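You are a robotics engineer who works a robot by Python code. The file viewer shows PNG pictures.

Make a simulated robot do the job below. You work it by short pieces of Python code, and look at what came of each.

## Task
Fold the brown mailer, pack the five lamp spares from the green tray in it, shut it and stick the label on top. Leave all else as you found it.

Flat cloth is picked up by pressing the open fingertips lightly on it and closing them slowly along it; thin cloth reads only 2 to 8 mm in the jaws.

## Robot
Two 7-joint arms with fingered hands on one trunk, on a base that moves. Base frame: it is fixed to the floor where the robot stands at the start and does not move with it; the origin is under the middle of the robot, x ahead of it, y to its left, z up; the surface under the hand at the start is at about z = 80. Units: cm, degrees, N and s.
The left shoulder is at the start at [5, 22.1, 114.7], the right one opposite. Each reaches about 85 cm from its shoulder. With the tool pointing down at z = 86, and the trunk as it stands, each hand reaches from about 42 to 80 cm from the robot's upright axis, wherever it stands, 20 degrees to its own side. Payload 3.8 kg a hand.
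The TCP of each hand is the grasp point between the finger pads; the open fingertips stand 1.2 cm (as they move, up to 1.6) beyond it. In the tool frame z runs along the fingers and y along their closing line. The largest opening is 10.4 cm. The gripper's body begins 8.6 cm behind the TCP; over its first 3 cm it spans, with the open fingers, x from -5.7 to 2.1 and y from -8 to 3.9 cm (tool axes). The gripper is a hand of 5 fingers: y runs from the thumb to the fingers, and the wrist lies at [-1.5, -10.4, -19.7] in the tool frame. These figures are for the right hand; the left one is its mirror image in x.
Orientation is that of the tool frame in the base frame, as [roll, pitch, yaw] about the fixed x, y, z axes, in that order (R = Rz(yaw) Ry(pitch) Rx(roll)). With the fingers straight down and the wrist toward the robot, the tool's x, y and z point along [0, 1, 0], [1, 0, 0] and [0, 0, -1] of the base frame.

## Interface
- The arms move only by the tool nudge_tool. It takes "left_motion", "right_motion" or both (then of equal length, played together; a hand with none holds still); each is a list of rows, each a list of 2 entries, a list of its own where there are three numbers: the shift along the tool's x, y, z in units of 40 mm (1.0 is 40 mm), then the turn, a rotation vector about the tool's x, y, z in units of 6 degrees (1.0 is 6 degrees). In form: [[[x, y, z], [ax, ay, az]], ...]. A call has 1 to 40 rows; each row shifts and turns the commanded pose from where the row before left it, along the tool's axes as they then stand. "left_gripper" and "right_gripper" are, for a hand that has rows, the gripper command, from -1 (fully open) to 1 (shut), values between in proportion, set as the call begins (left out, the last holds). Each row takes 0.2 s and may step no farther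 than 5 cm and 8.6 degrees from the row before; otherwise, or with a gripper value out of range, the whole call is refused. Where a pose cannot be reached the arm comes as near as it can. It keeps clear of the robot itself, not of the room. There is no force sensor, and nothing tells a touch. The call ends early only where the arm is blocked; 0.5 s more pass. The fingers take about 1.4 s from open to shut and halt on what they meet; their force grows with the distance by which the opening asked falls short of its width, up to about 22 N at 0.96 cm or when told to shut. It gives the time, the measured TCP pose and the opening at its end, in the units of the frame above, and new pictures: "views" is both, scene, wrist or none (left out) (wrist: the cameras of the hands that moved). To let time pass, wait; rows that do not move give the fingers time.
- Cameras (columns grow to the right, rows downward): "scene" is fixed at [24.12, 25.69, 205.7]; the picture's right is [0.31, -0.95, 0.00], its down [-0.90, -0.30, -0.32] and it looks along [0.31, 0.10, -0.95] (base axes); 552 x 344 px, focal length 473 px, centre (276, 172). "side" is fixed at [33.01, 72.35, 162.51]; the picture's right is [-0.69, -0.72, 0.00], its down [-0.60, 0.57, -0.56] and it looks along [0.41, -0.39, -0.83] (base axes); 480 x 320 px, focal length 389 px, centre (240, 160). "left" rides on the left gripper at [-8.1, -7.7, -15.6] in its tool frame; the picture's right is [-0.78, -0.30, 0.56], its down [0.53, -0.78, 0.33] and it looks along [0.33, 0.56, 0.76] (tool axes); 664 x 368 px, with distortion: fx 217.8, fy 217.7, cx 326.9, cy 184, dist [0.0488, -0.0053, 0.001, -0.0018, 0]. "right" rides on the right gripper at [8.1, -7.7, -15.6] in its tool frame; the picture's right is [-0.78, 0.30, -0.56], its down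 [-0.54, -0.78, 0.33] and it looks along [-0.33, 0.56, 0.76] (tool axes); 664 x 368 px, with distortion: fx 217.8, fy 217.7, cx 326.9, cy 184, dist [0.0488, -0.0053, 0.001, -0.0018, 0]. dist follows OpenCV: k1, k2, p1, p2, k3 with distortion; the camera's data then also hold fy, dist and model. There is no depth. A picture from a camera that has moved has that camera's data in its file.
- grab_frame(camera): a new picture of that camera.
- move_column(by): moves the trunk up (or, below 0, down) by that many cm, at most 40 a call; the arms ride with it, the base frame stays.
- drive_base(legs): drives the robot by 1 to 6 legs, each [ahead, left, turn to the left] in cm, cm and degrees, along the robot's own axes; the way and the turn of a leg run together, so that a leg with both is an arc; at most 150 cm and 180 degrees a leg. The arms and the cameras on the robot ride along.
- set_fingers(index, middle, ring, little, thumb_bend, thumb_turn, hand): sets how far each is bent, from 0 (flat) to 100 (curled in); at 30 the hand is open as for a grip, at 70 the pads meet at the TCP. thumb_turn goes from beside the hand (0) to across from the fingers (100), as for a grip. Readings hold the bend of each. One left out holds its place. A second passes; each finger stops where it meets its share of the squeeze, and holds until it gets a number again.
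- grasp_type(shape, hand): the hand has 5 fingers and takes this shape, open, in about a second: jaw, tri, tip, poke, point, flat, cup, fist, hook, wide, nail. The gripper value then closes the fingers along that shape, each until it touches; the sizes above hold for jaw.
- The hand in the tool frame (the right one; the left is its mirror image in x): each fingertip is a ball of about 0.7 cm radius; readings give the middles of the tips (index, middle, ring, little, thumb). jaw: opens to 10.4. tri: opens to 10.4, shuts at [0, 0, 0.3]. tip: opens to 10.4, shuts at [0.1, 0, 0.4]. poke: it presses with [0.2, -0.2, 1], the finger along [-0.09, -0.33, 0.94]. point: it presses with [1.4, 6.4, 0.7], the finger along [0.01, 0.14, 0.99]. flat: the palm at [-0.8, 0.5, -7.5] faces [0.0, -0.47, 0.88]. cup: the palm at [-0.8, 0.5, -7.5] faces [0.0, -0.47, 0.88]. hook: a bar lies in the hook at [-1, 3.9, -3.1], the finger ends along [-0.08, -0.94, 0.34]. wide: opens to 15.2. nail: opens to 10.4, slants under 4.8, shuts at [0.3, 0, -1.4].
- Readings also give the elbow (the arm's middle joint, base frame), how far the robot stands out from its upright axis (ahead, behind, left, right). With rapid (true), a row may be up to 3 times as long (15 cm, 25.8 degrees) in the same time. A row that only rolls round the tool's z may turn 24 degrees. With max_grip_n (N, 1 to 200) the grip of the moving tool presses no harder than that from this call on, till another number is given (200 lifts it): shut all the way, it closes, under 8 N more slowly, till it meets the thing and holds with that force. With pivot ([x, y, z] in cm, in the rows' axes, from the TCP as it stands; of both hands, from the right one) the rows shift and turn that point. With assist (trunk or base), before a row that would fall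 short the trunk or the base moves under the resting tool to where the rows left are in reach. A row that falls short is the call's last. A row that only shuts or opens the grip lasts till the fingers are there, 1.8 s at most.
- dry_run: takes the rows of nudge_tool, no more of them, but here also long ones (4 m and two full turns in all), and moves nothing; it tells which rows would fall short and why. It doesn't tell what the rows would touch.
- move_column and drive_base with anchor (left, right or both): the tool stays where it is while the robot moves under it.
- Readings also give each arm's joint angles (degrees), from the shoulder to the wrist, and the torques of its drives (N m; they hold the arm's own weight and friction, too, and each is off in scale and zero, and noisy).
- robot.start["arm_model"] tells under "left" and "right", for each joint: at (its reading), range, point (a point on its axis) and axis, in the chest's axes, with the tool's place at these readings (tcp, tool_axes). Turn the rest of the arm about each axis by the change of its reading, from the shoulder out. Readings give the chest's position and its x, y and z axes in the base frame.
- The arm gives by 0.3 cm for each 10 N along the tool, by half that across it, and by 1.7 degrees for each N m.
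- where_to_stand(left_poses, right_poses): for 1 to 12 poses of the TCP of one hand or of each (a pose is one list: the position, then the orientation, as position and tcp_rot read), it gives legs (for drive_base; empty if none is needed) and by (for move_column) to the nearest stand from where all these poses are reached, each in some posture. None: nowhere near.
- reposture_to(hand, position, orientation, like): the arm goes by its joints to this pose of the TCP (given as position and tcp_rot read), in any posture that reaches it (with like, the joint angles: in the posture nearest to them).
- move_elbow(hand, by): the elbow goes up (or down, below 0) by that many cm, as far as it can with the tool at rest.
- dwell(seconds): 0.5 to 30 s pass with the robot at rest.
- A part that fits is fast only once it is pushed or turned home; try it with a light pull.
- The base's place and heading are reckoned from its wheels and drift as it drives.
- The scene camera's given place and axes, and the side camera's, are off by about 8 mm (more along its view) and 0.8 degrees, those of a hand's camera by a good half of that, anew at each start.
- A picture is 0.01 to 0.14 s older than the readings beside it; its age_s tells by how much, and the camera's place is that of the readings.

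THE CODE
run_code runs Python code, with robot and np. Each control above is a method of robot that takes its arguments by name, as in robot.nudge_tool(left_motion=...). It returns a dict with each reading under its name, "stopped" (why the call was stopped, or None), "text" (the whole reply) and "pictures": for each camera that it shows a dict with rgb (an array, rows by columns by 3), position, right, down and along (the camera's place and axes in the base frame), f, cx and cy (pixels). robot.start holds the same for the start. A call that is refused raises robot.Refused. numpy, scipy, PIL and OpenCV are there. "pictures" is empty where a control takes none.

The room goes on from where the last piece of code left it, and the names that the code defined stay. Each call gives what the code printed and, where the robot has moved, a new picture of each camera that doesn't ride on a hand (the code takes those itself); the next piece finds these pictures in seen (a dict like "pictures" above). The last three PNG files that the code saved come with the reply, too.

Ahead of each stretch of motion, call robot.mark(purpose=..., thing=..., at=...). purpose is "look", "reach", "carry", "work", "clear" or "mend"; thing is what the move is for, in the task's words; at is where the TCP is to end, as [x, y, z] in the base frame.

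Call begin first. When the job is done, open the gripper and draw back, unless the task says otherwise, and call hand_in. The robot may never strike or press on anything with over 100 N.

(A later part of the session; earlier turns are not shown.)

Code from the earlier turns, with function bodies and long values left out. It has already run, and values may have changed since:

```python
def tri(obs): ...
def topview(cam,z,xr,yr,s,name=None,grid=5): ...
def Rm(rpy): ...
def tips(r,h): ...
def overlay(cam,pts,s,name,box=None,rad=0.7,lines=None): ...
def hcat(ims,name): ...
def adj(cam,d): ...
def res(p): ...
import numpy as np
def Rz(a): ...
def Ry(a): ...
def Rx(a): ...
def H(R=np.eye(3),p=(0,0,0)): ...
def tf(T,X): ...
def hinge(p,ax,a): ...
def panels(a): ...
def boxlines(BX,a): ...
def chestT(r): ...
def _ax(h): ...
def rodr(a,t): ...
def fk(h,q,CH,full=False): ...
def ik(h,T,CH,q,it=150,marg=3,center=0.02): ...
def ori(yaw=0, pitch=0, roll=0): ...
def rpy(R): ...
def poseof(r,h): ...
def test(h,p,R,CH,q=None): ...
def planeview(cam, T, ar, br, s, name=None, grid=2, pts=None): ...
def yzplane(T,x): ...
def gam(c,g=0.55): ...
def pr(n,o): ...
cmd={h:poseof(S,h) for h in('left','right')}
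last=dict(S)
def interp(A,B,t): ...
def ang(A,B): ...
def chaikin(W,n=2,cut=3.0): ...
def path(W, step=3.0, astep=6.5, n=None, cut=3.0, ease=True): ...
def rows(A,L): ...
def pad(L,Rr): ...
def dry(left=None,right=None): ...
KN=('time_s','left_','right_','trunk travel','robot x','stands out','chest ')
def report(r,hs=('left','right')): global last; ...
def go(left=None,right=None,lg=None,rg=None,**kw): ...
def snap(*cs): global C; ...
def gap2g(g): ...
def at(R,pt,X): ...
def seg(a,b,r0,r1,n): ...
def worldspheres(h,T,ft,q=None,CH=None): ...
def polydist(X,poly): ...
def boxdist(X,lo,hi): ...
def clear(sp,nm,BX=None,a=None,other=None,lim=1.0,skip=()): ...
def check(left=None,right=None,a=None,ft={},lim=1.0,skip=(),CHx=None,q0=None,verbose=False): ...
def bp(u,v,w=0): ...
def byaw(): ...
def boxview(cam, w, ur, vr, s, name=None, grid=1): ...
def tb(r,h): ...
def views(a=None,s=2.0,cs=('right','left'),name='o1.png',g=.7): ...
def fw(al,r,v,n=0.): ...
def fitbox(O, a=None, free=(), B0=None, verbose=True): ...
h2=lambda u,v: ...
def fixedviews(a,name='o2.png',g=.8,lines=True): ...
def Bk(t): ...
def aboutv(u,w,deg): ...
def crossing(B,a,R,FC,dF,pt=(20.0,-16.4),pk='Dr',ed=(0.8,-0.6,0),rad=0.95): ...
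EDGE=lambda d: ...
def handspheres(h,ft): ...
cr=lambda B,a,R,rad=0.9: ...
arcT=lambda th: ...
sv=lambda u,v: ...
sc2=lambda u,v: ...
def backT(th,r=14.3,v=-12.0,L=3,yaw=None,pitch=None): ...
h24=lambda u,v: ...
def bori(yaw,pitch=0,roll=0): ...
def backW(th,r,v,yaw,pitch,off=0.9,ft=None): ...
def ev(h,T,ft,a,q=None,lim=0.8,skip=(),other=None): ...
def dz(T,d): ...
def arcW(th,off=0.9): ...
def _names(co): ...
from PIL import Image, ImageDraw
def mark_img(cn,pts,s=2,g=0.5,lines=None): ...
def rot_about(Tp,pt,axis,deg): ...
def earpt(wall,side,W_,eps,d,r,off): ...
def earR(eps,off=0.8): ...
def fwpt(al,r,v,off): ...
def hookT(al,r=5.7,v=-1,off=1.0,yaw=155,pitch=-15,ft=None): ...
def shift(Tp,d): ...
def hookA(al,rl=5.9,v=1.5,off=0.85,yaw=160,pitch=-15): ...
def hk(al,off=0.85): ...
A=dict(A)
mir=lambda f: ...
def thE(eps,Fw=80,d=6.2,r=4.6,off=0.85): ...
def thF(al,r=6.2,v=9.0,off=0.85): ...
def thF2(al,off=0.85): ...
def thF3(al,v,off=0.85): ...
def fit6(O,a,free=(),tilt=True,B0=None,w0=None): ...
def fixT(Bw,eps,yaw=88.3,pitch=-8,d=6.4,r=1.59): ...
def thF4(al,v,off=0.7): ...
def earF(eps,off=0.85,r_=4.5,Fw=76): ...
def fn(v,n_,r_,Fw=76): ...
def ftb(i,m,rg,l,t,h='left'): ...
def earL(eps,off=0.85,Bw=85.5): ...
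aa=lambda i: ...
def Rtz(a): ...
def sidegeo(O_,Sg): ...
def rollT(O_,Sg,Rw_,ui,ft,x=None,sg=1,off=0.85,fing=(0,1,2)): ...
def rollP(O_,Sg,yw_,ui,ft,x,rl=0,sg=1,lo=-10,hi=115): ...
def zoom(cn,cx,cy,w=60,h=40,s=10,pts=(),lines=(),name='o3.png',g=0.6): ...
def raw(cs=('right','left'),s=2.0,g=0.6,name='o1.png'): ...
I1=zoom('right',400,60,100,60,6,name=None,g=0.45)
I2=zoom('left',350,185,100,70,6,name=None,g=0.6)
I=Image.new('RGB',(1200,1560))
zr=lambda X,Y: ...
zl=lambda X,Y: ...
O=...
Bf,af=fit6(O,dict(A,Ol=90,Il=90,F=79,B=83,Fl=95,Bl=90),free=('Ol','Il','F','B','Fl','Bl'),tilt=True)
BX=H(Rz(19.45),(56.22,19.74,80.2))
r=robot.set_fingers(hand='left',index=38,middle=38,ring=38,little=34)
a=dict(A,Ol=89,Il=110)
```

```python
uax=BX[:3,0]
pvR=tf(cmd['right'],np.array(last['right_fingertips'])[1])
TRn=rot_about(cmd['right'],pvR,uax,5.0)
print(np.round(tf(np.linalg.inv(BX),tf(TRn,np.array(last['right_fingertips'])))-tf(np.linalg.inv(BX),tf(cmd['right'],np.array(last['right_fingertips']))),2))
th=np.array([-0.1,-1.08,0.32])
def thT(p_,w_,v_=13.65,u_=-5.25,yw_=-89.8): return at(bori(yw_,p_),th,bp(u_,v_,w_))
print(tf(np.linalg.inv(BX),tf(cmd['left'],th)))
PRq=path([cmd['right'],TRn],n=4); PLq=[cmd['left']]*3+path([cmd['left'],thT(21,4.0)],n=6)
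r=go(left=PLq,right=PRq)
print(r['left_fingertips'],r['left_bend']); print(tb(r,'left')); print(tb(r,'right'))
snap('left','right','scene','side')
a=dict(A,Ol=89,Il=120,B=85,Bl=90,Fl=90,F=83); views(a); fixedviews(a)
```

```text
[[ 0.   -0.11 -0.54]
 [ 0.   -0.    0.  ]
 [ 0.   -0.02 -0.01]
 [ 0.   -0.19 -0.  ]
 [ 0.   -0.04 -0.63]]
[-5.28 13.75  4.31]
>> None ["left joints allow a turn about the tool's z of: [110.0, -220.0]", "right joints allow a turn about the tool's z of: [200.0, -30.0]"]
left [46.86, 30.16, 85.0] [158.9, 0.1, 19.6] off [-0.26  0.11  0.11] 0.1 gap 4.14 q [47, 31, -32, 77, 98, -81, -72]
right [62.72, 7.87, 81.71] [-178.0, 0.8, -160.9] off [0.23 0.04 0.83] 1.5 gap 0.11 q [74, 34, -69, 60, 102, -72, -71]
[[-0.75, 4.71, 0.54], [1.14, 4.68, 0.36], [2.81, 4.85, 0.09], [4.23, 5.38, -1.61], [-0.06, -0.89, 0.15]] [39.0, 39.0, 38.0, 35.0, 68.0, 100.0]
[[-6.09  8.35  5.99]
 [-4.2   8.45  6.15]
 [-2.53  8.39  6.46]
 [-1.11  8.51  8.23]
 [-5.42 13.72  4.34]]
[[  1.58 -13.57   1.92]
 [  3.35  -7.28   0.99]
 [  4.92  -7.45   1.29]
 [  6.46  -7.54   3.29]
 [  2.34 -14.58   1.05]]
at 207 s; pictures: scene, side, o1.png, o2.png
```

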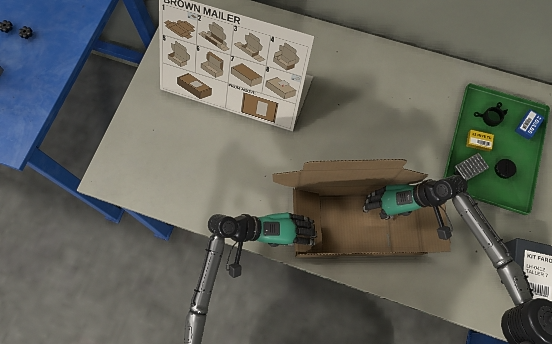

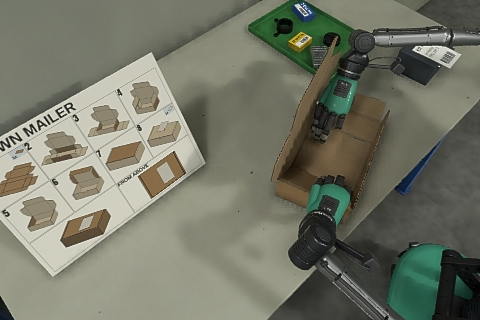

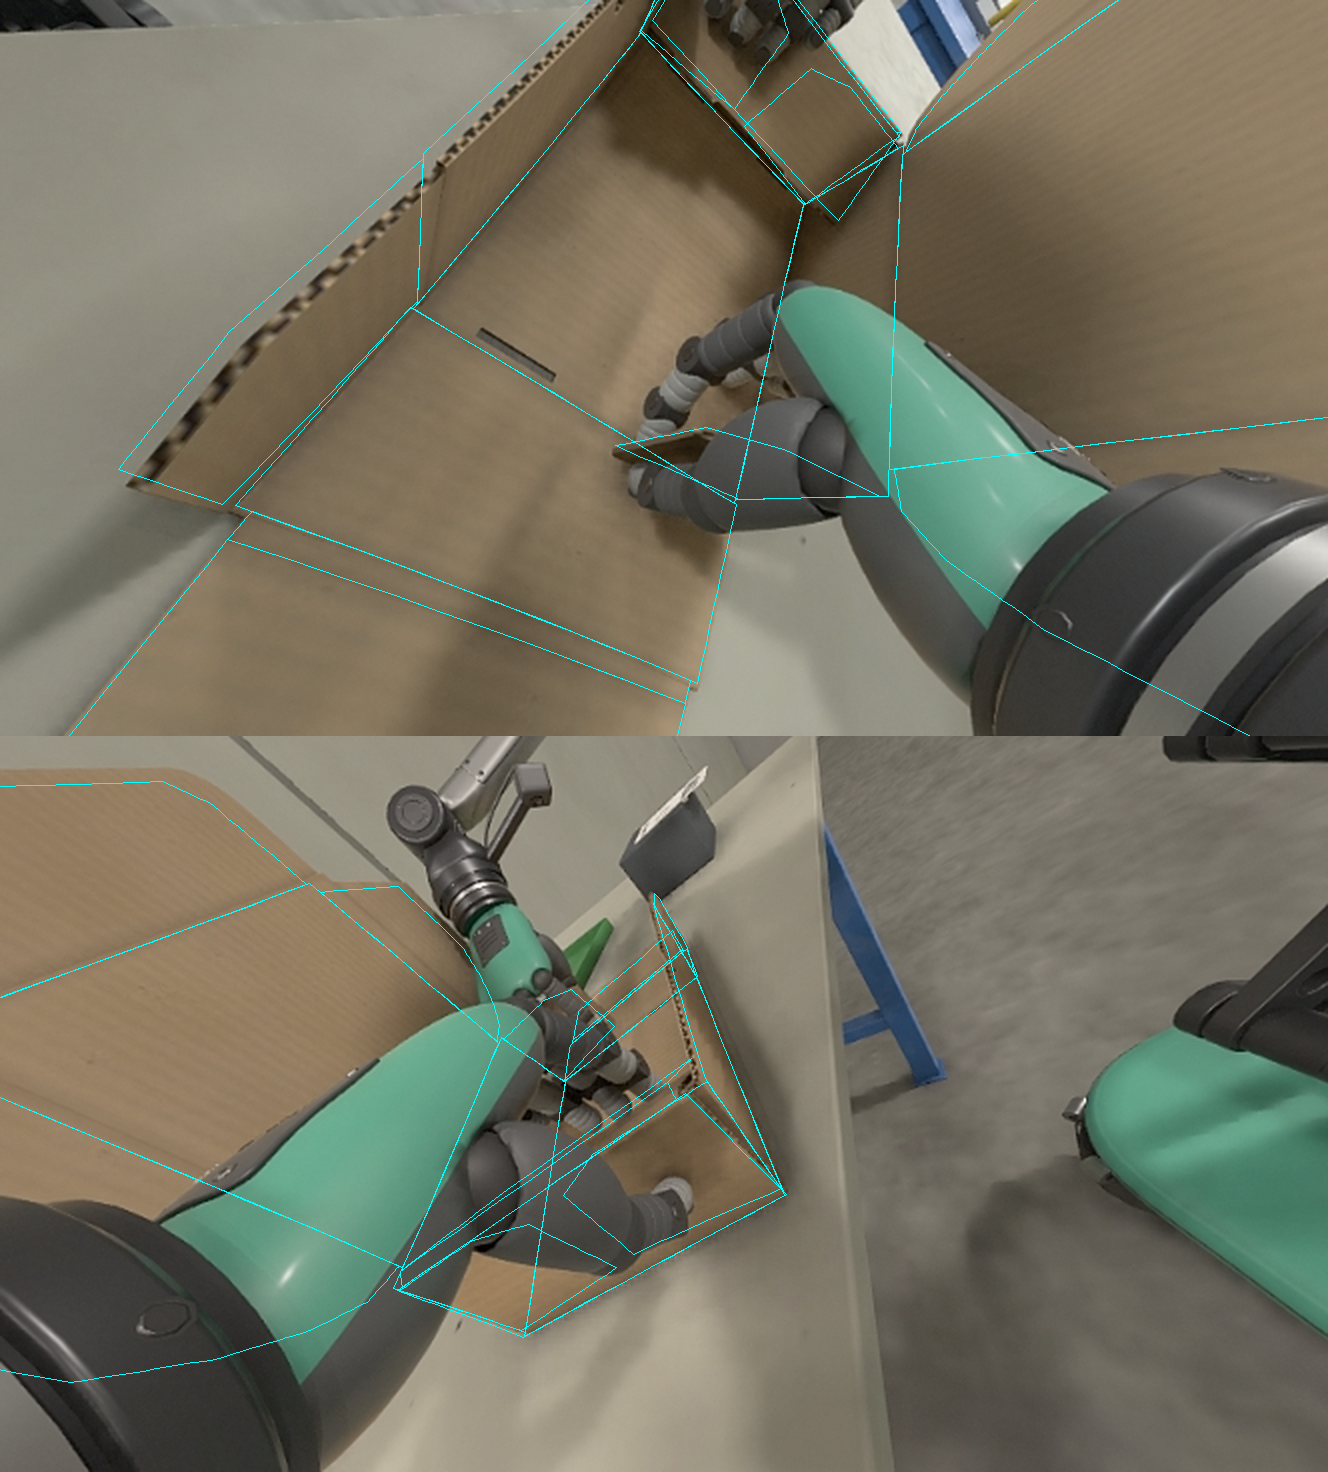

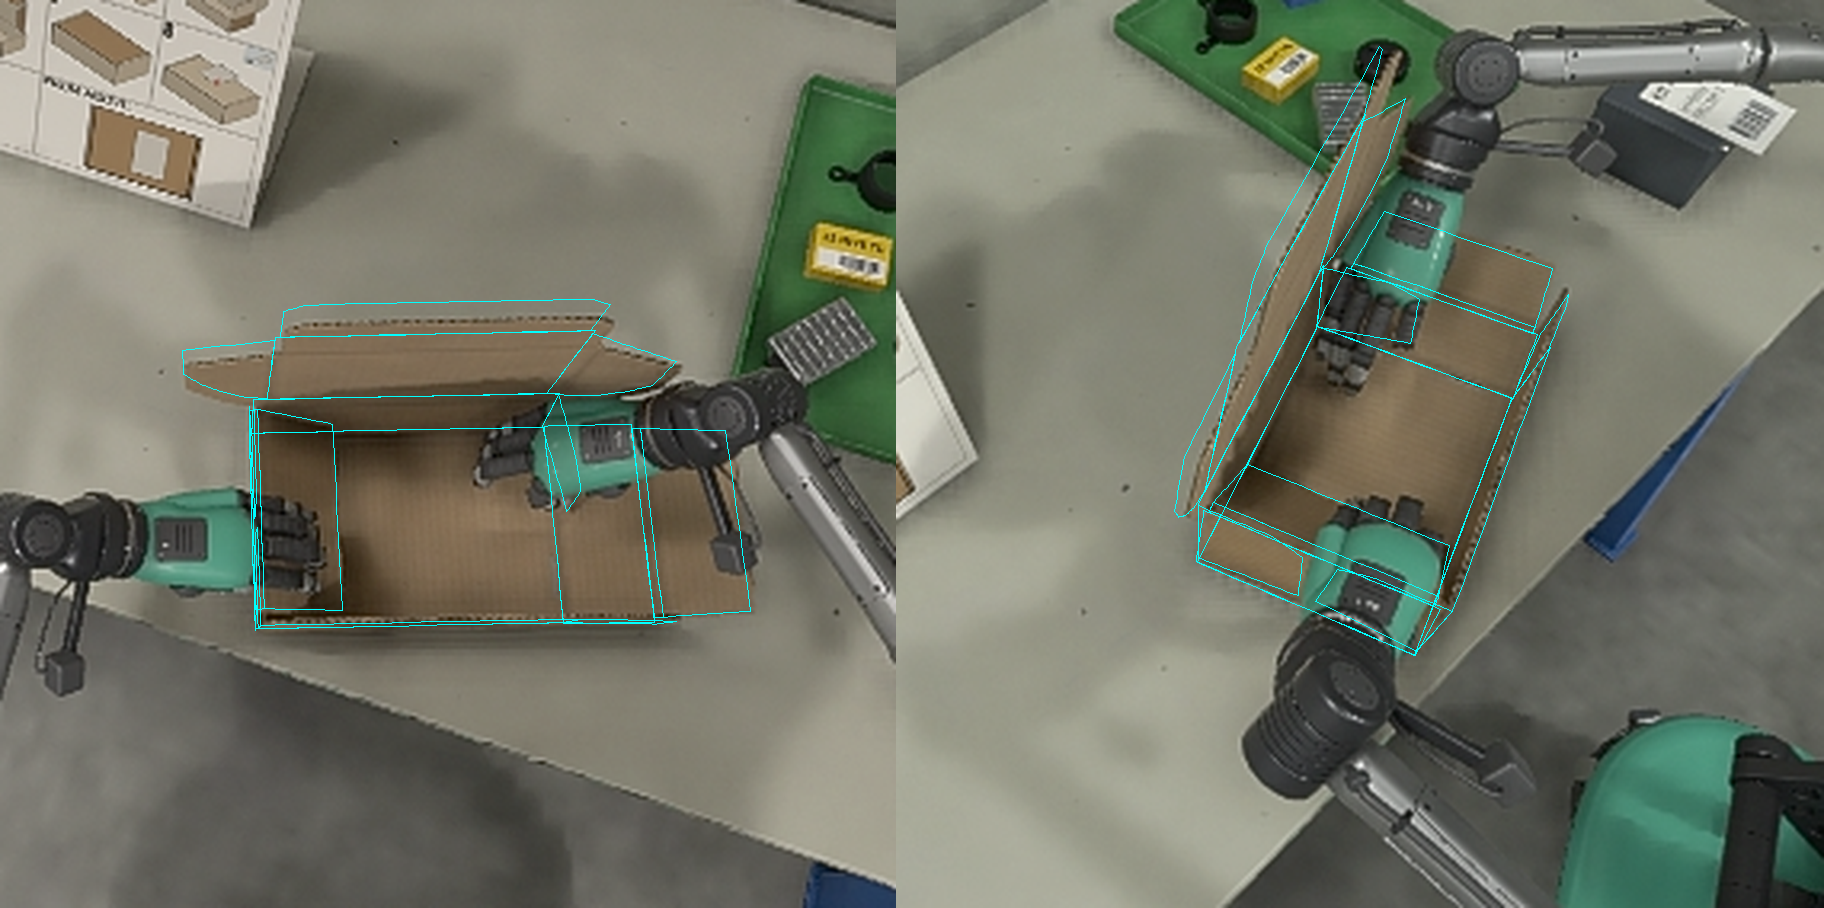

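```python
A.update(F=86.5,B=87,Fl=90,Bl=90,Ol=89,Il=125)
r=robot.set_fingers(hand='left',index=50,middle=50,ring=50); report(r,('left',)); print(r['left_bend']); print(tb(r,'left'))
r=go(left=path([cmd['left'],thT(4,3.4,13.6)],n=6))
print(r['left_fingertips'],r['left_bend']); print(tb(r,'left'))
snap('left','right','scene','side')
a=dict(A,Il=155); views(a); zoom('right',390,60,100,60,6,g=0.45)
```

```text
left [46.99, 29.84, 85.05] [159.1, 0.0, 19.5] off [-0.13 -0.21  0.16] 0.2 gap 3.21 q [47, 31, -32, 77, 98, -81, -72]
[48.0, 52.0, 54.0, 35.0, 66.0, 100.0]
[[-5.84  9.09  5.55]
 [-4.31  9.56  5.7 ]
 [-2.58  9.91  5.91]
 [-1.11  8.15  8.27]
 [-5.26 13.67  4.27]]
>> None ["left joints allow a turn about the tool's z of: [120.0, -140.0]"]
left [46.98, 30.04, 84.29] [175.8, 0.1, 20.1] off [-0.21  0.18  0.3 ] 0.5 gap 2.85 q [54, 32, -41, 81, 86, -82, -62]
right [62.68, 8.08, 81.47] [-177.9, 0.9, -160.8] off [0.19 0.25 0.59] 1.5 gap 0.05 q [74, 34, -69, 60, 102, -72, -71]
[[-0.63, 3.64, 0.56], [1.22, 3.58, 0.35], [2.76, 3.53, 0.02], [4.23, 5.38, -1.61], [-0.09, -0.91, 0.2]] [47.0, 48.0, 49.0, 35.0, 69.0, 100.0]
[[-5.87  9.11  3.8 ]
 [-4.02  9.21  4.  ]
 [-2.48  9.3   4.32]
 [-0.99  7.59  6.08]
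 [-5.38 13.68  3.82]]
at 210 s; pictures: scene, side, o1.png, o3.png
```

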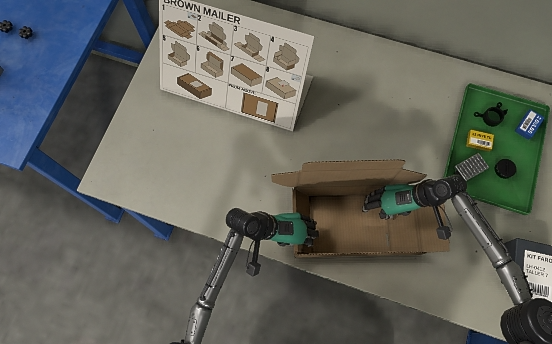

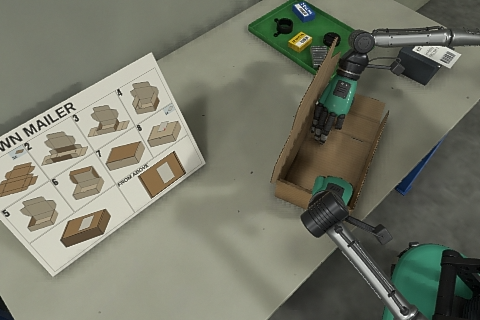

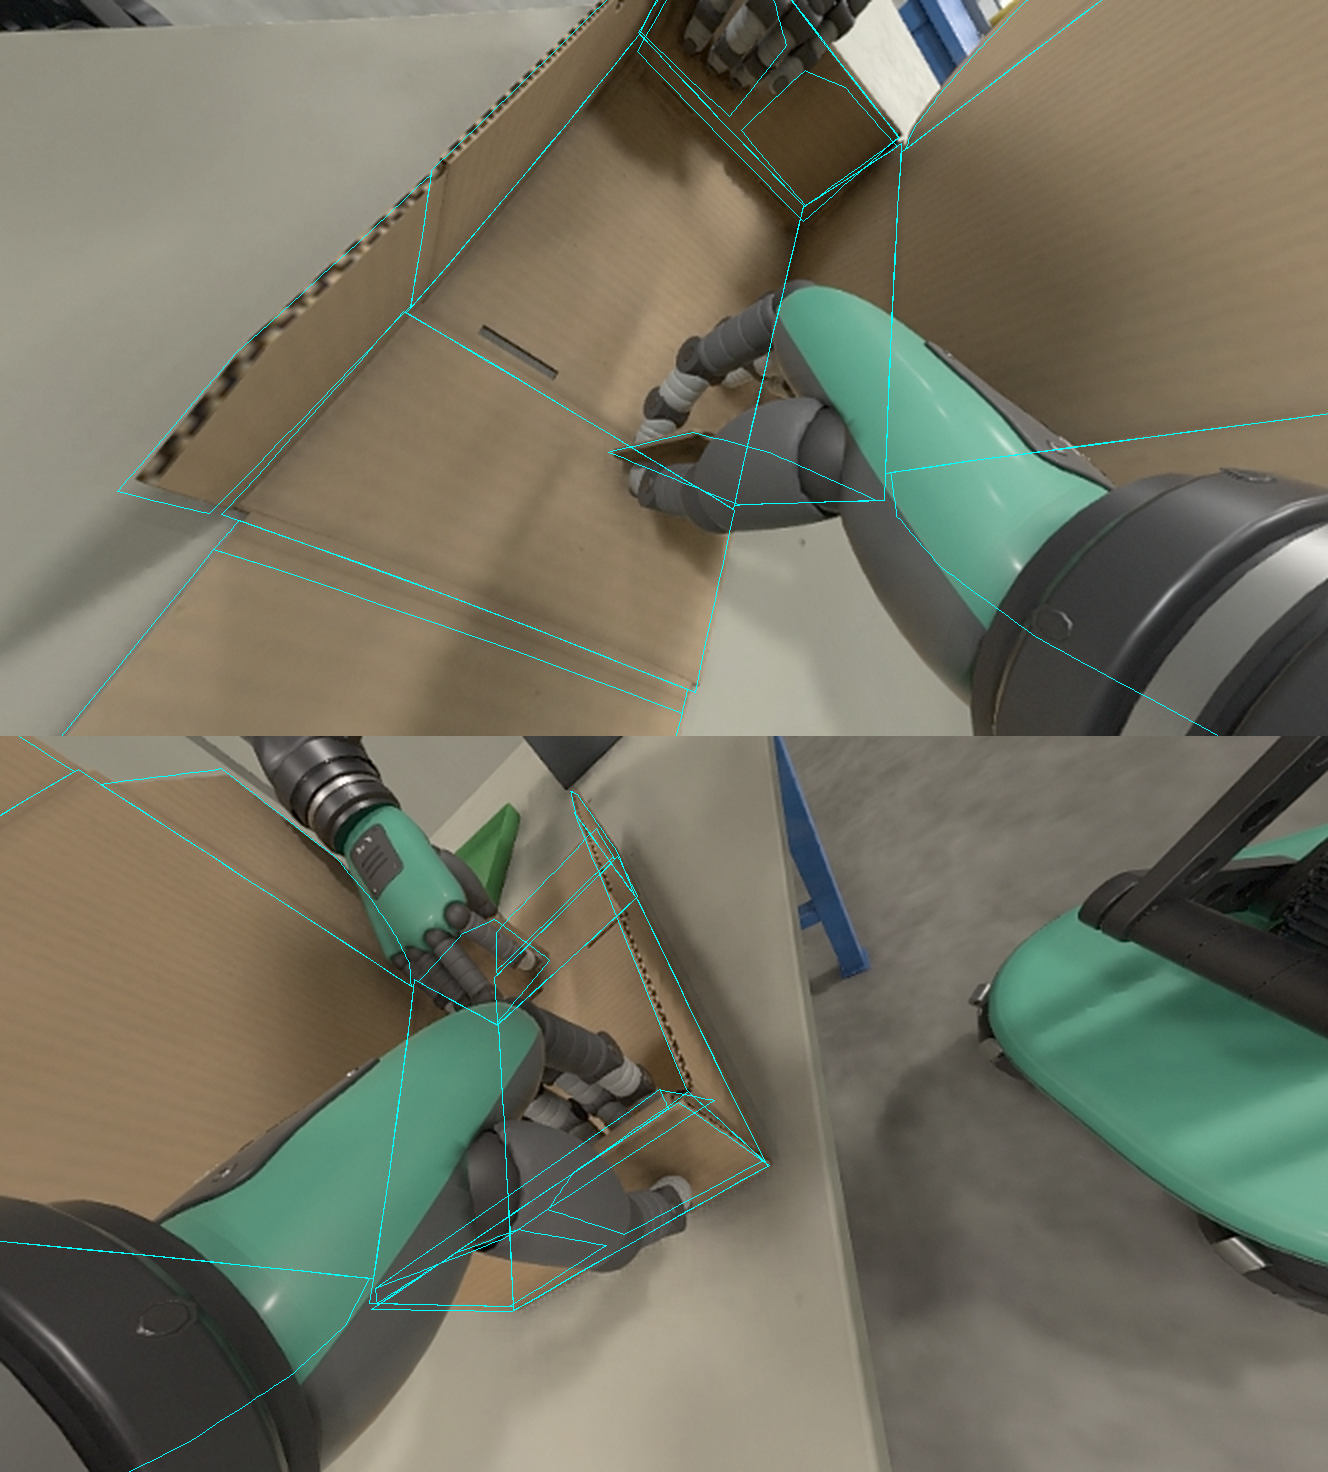

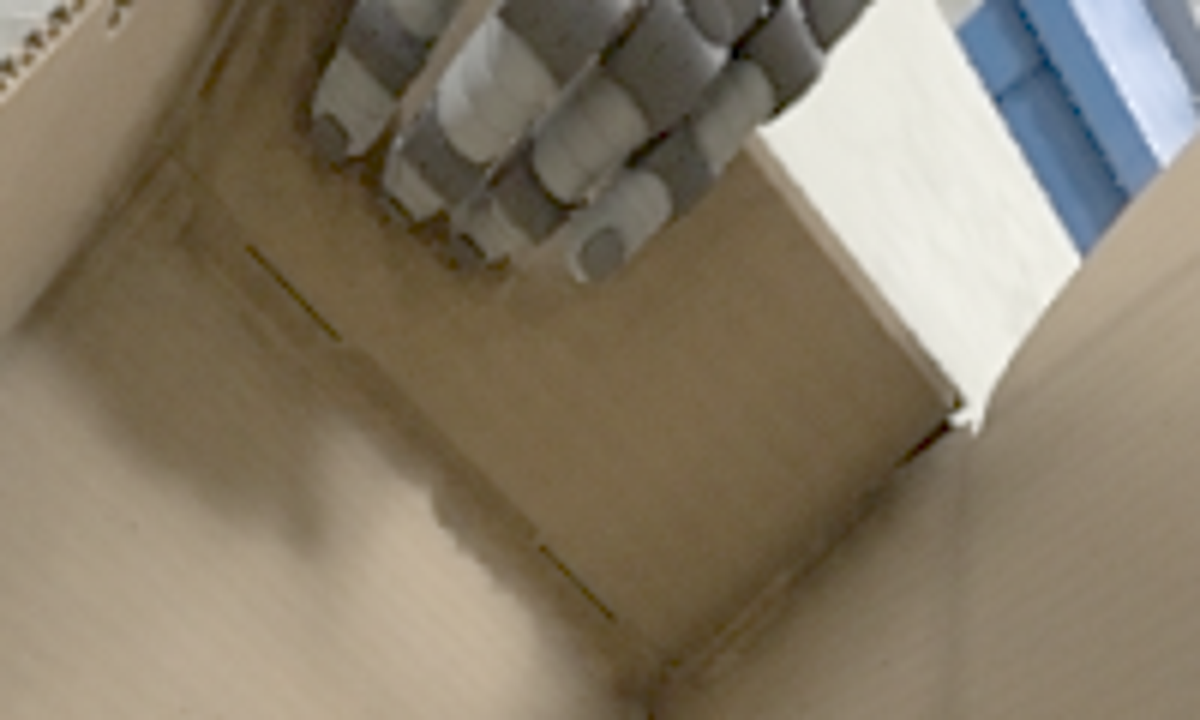

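```python
r=robot.set_fingers(hand='left',index=72,middle=72,ring=72); report(r); print(r['text'][:600]); print(r['left_bend']); print(tb(r,'left'))
snap('left','right','scene','side')
a=dict(A,Il=180,Ol=90); views(a); zoom('right',390,60,100,60,6,g=0.45)
```

```text
left [47.05, 29.75, 84.0] [176.0, 0.2, 19.6] off [-0.14 -0.11  0.01] 0.2 gap 2.0 q [54, 31, -42, 81, 86, -82, -62]
right [62.69, 8.07, 81.47] [-177.9, 0.8, -160.8] off [0.2  0.24 0.59] 1.4 gap 0.04 q [74, 34, -69, 60, 102, -72, -71]
time_s: 211.2
left_position: [47.05, 29.75, 84.0]
left_tcp_rot: [176.0, 0.2, 19.6]
left_finger_gap: 2.0
left_shape: fingers
left_bend: [57.0, 54.0, 58.0, 35.0, 68.0, 100.0]
left_fingertips: [[-0.6, 2.24, 0.5], [1.17, 2.78, 0.49], [3.26, 2.26, 0.05], [4.47, 5.34, -1.73], [0.01, -1.15, 0.26]]
left_joint angles: [54.0, 31.3, -41.5, 80.8, 86.1, -82.1, -61.9]
left_joint torques: [12.09, 5.85, 6.71, 4.85, -0.07, -0.02, 0.06]
left_elbow: [12.03, 43.36, 98.31]
right_position: [62.69, 8.07, 81.47]
right_tcp_rot: [-177.9, 0.8, -160.8]
right_finger_gap: 0.04
right_shape: fingers
right_bend: [75.0, 28.0, 
[57.0, 54.0, 58.0, 35.0, 68.0, 100.0]
[[-5.91 10.22  3.46]
 [-4.14  9.69  3.5 ]
 [-2.05 10.24  3.9 ]
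 [-0.82  7.3   5.88]
 [-5.31 13.62  3.46]]
at 211 s; pictures: scene, side, o1.png, o3.png
```

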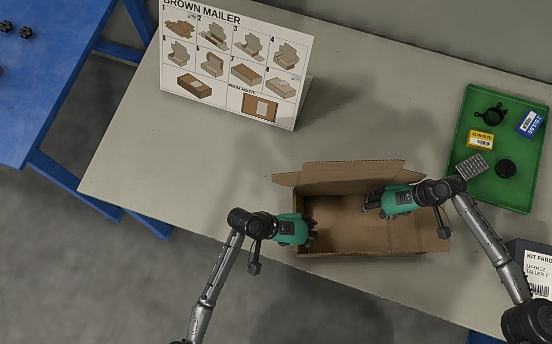

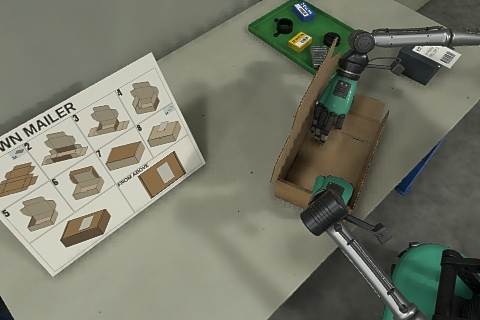

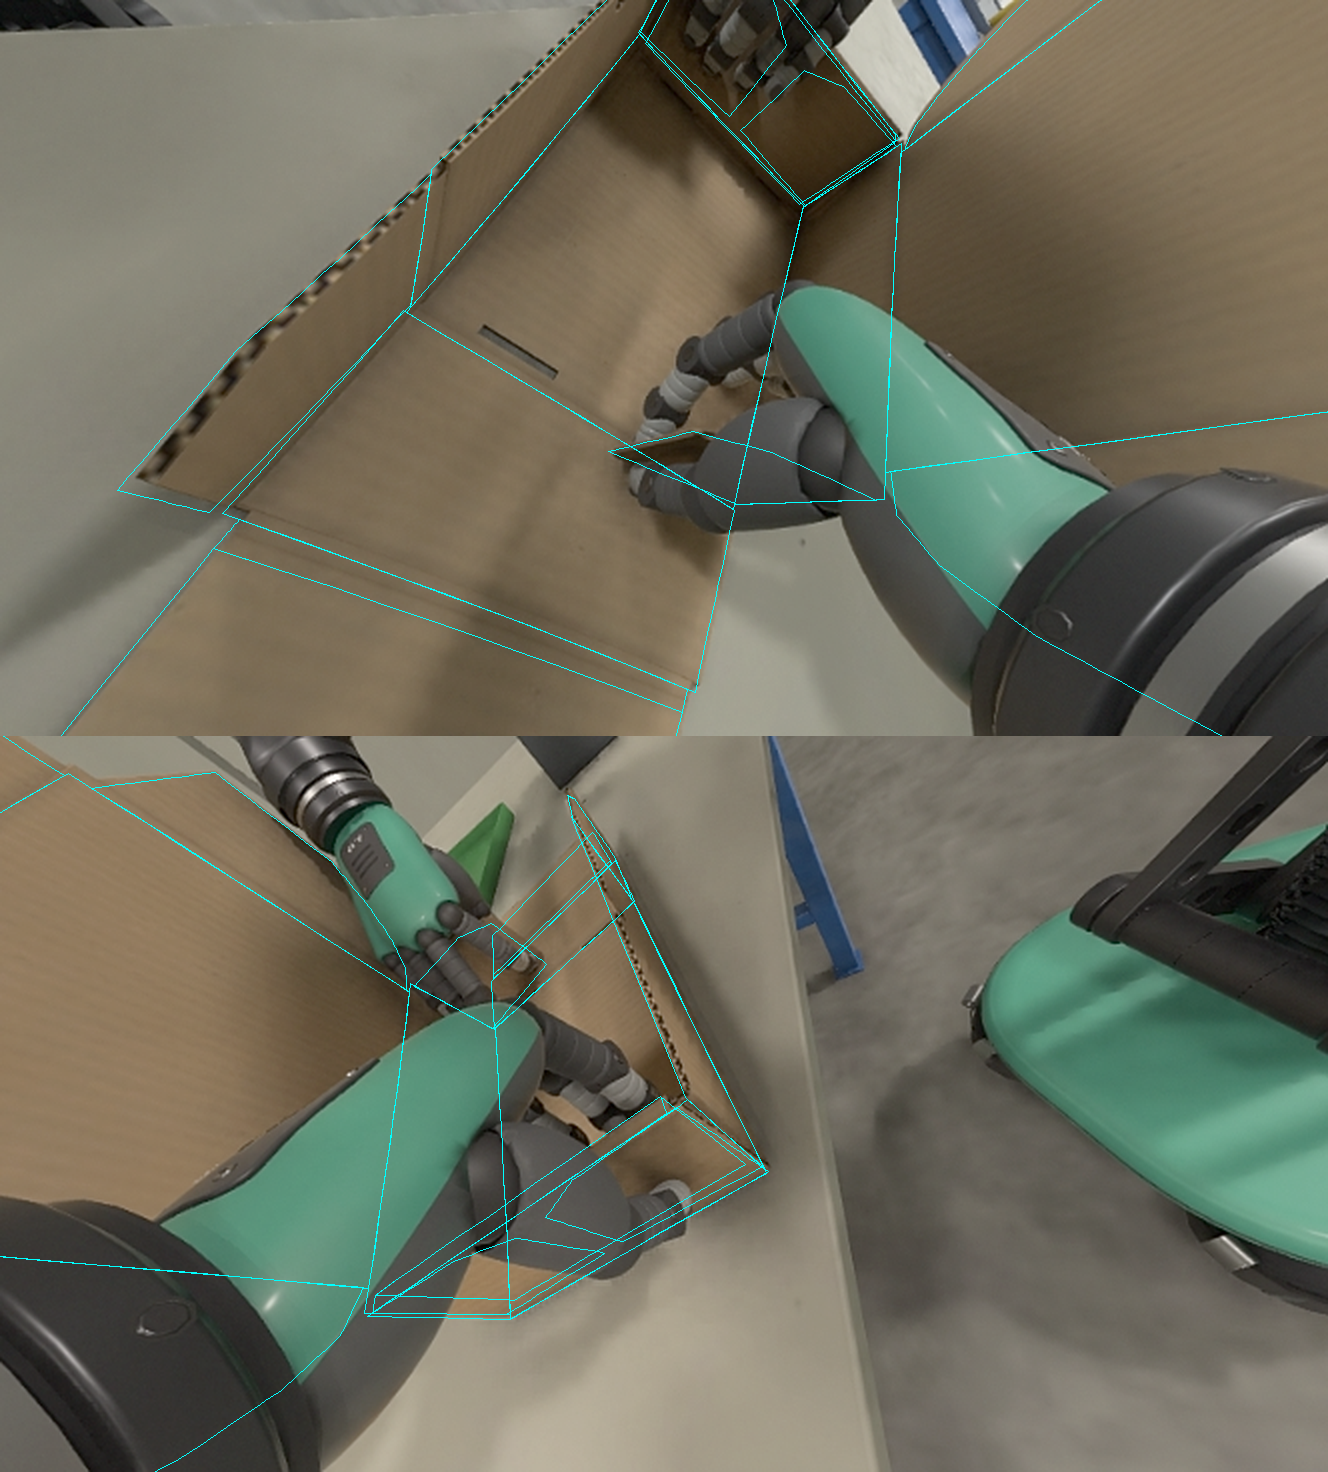

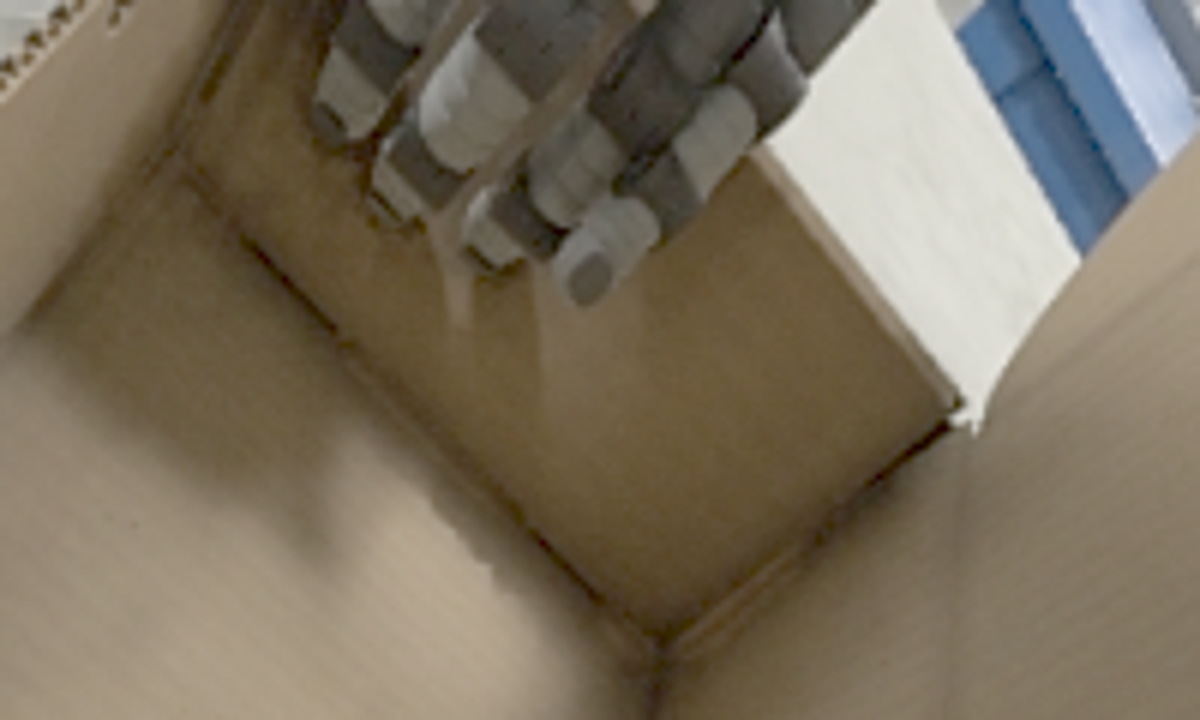

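```python
r=robot.dwell(seconds=1.0); report(r); print([l for l in r['text'].split('\n') if not l.startswith(KN) and not l.startswith('left j') and not l.startswith('right j')]); print(r['left_bend']); print(tb(r,'left'))
snap('left','right','scene','side')
I1=zoom('right',390,60,100,60,6,name=None,g=0.45); I2=zoom('left',290,215,120,80,5,name=None,g=0.6)
I=Image.new('RGB',(1200,1520)); I.paste(I1,(0,0)); I.paste(I2,(0,720)); I.save('o3.png')
```

```text
left [47.09, 29.7, 83.95] [175.9, 0.2, 19.6] off [-0.1  -0.16 -0.04] 0.2 gap 1.98 q [54, 31, -42, 81, 86, -82, -62]
right [62.69, 8.1, 81.47] [-177.9, 0.8, -160.8] off [0.2  0.27 0.59] 1.4 gap 0.03 q [74, 34, -69, 60, 102, -72, -71]
[]
[58.0, 54.0, 59.0, 35.0, 66.0, 100.0]
[[-5.92 10.2   3.53]
 [-4.12  9.63  3.46]
 [-2.08 10.36  3.73]
 [-0.8   7.24  5.84]
 [-5.31 13.57  3.4 ]]
at 212 s; pictures: scene, side, o3.png
```

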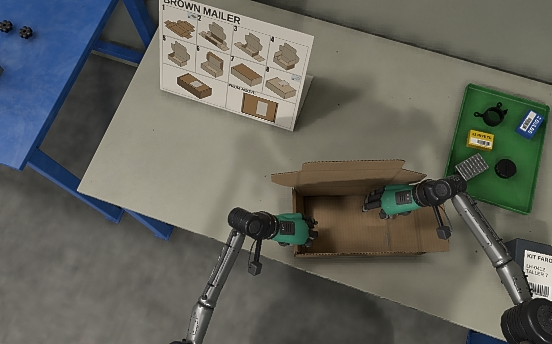

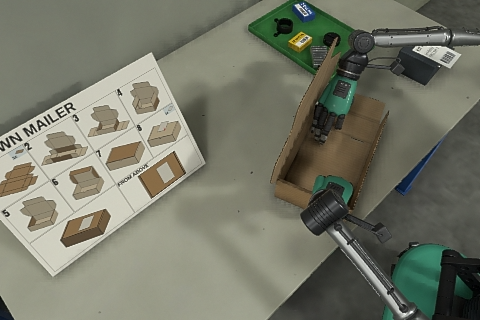

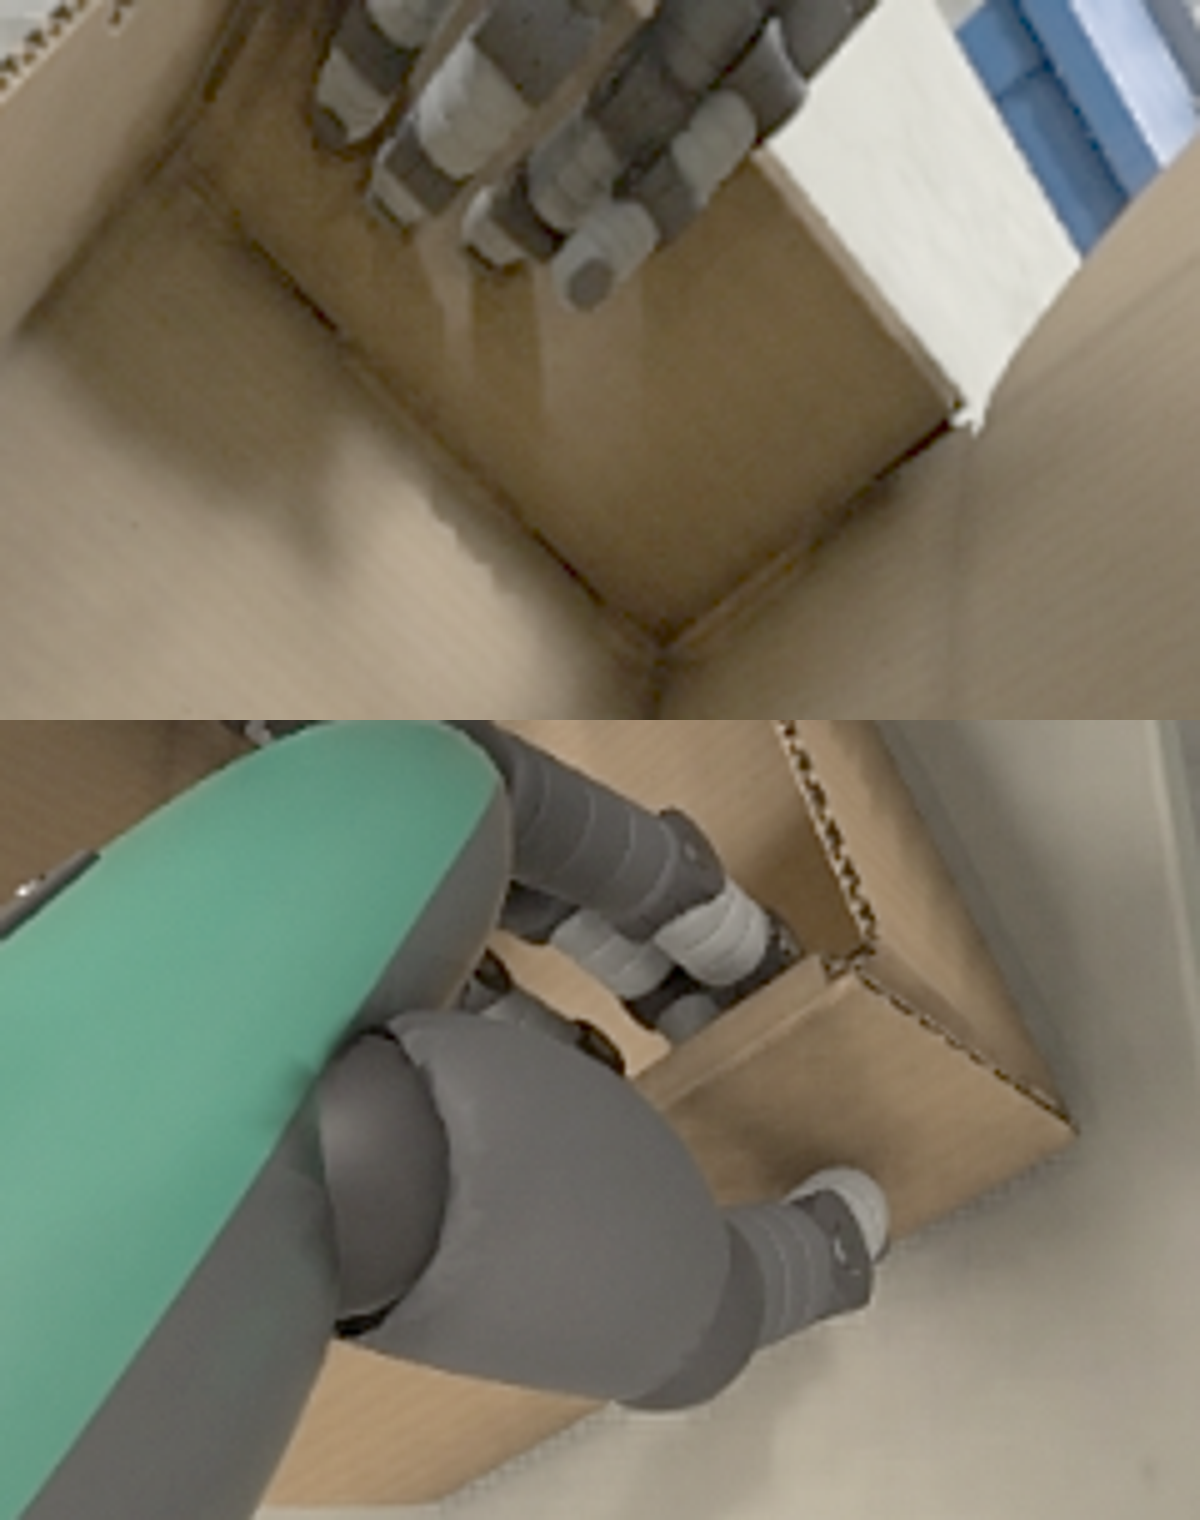

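```python
r=go(left=path([cmd['left'],thT(9,3.45,13.7)],n=3)); print(r['left_bend']); print(tb(r,'left'))
r=robot.set_fingers(hand='left',index=80,middle=80,ring=80,little=80); report(r); print([l for l in r['text'].split('\n') if not l.startswith(KN) and not l.startswith('left j') and not l.startswith('right j')]); print(r['left_bend']); print(tb(r,'left'))
snap('left','right','scene','side')
def z2(c1,c2):
    I1=zoom(*c1,name=None,g=0.45); I2=zoom(*c2,name=None,g=0.6)
    I=Image.new('RGB',(max(I1.width,I2.width),I1.height+I2.height)); I.paste(I1,(0,0)); I.paste(I2,(0,I1.height)); I.save('o3.png')
z2(('right',390,60,100,60,6),('left',290,215,120,80,5))
```

```text
>> None ["left joints allow a turn about the tool's z of: [110.0, -150.0]"]
left [46.97, 29.83, 84.04] [170.9, 0.2, 19.2] off [-0.17 -0.16 -0.1 ] 0.5 gap 1.9 q [52, 32, -39, 80, 90, -81, -66]
right [62.87, 8.01, 81.72] [-177.9, 0.8, -160.8] off [0.38 0.18 0.84] 1.4 gap 0.03 q [74, 34, -69, 60, 102, -72, -71]
[58.0, 54.0, 59.0, 35.0, 66.0, 100.0]
[[-6.   10.35  3.82]
 [-4.2   9.77  3.79]
 [-2.13 10.62  3.97]
 [-0.91  7.58  6.38]
 [-5.37 13.7   3.39]]
left [47.03, 29.86, 84.08] [171.1, 0.0, 19.4] off [-0.11 -0.13 -0.06] 0.3 gap 1.84 q [52, 32, -39, 80, 90, -81, -65]
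right [62.86, 7.98, 81.72] [-177.9, 0.8, -160.8] off [0.37 0.15 0.84] 1.4 gap 0.03 q [74, 34, -69, 60, 102, -72, -71]
[]
[58.0, 61.0, 60.0, 62.0, 67.0, 100.0]
[[-5.95 10.65  3.69]
 [-4.18 10.56  3.84]
 [-2.4  10.71  3.96]
 [-0.66 11.08  5.16]
 [-5.3  13.71  3.43]]
at 214 s; pictures: scene, side, o3.png
```

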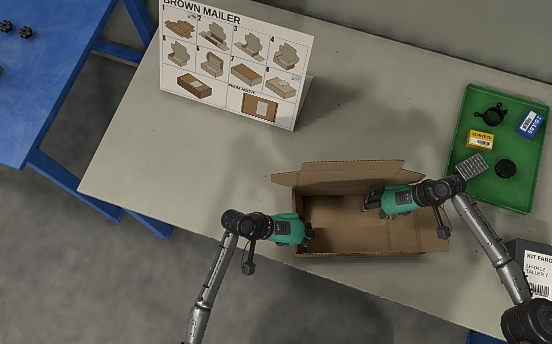

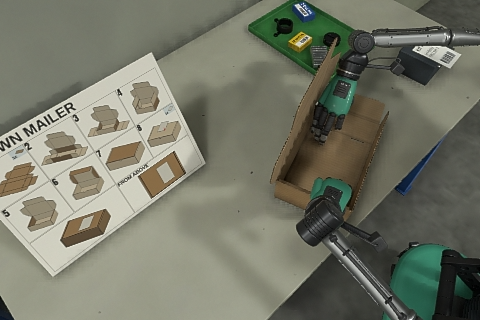

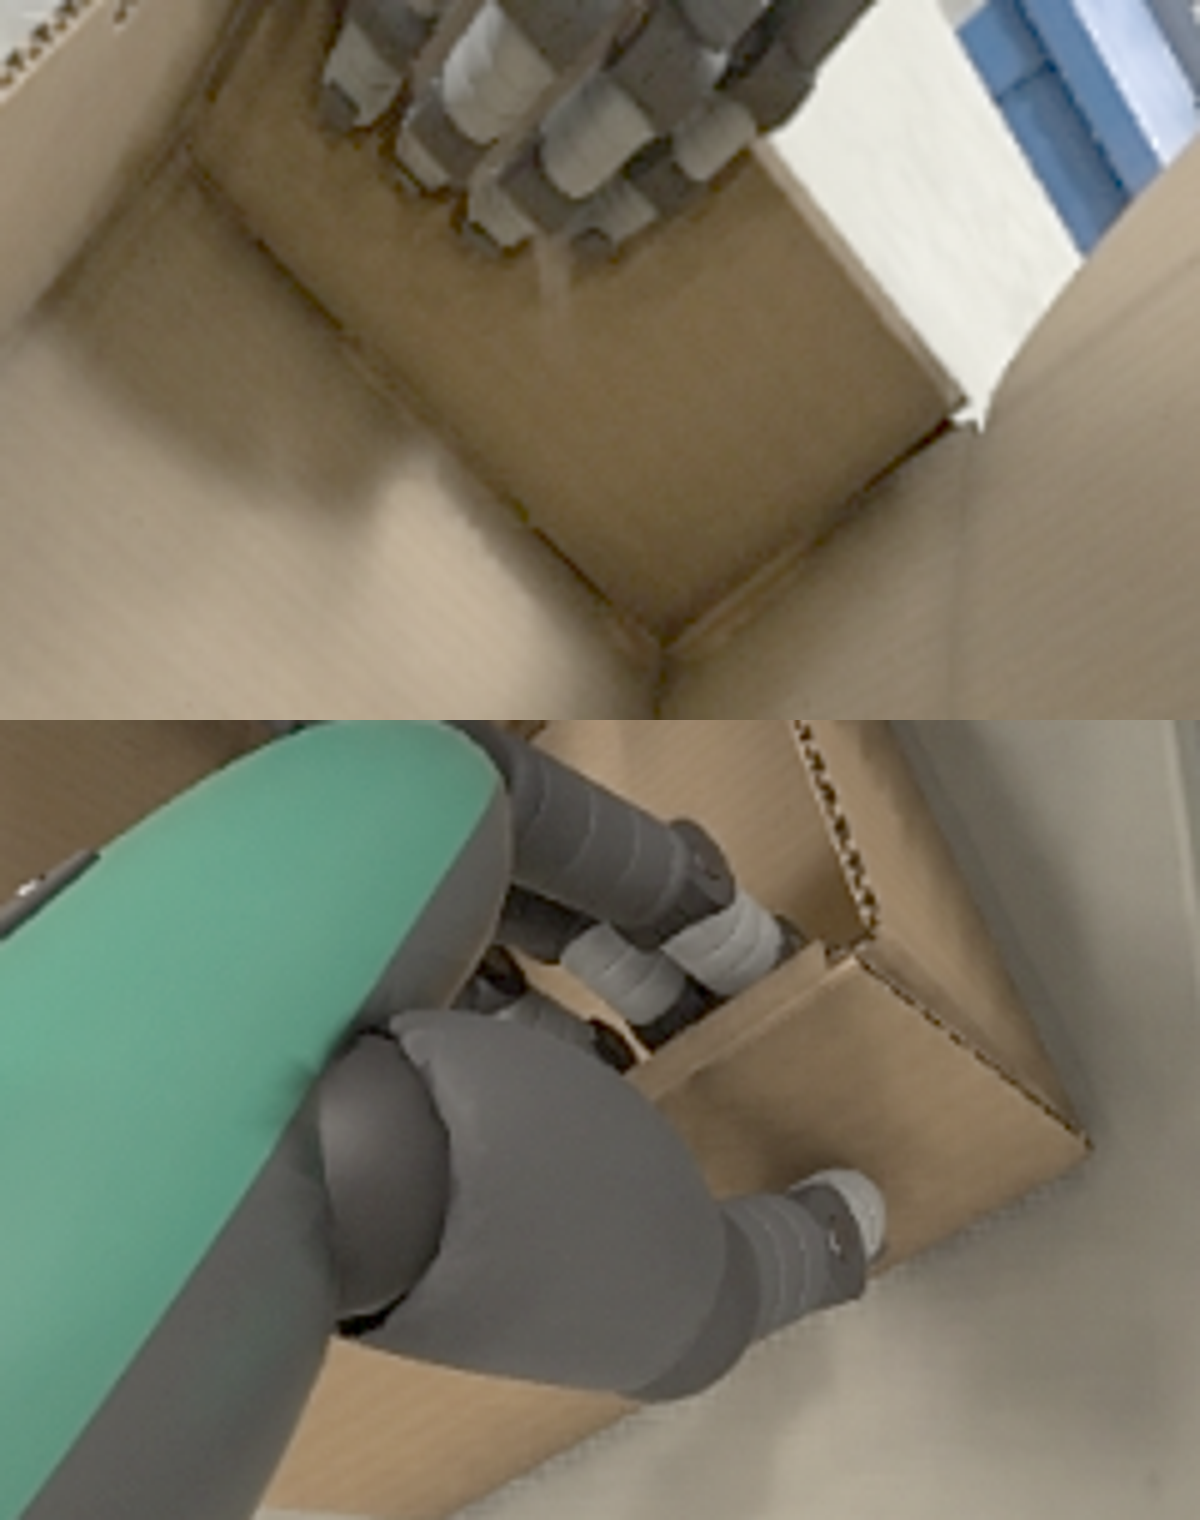

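```python
Ls=[[bp(-8.3,11.9,0.15),bp(8.3,11.9,0.15)],[bp(-8.3,10.4,0.15),bp(8.3,10.4,0.15)],[bp(-8.3,12.9,7.7),bp(8.3,12.9,7.7)]]
I1=zoom('scene',312,220,40,40,9,name=None,g=0.5); I2=zoom('scene',312,220,40,40,9,name=None,g=0.5,lines=Ls)
I3=zoom('right',390,80,45,40,8,name=None,g=0.4); I4=zoom('right',390,80,45,40,8,name=None,g=0.4,lines=Ls)
I=Image.new('RGB',(1440,1360)); I.paste(I1,(0,0)); I.paste(I2,(720,0)); I.paste(I3,(0,720)); I.paste(I4,(720,720)); I.save('o3.png')
print(r['left_fingertips'],r['left_joint torques'],r['chest position'])
```

```text
[[-0.65, 1.9, 0.49], [1.12, 2.01, 0.36], [2.9, 1.88, 0.21], [4.64, 1.7, -1.03], [-0.01, -1.16, 0.27]] [11.74, 7.64, 6.45, 3.91, -0.17, -0.4, 0.09] [2.92, 1.17, 115.28]
at 214 s; pictures: o3.png
```

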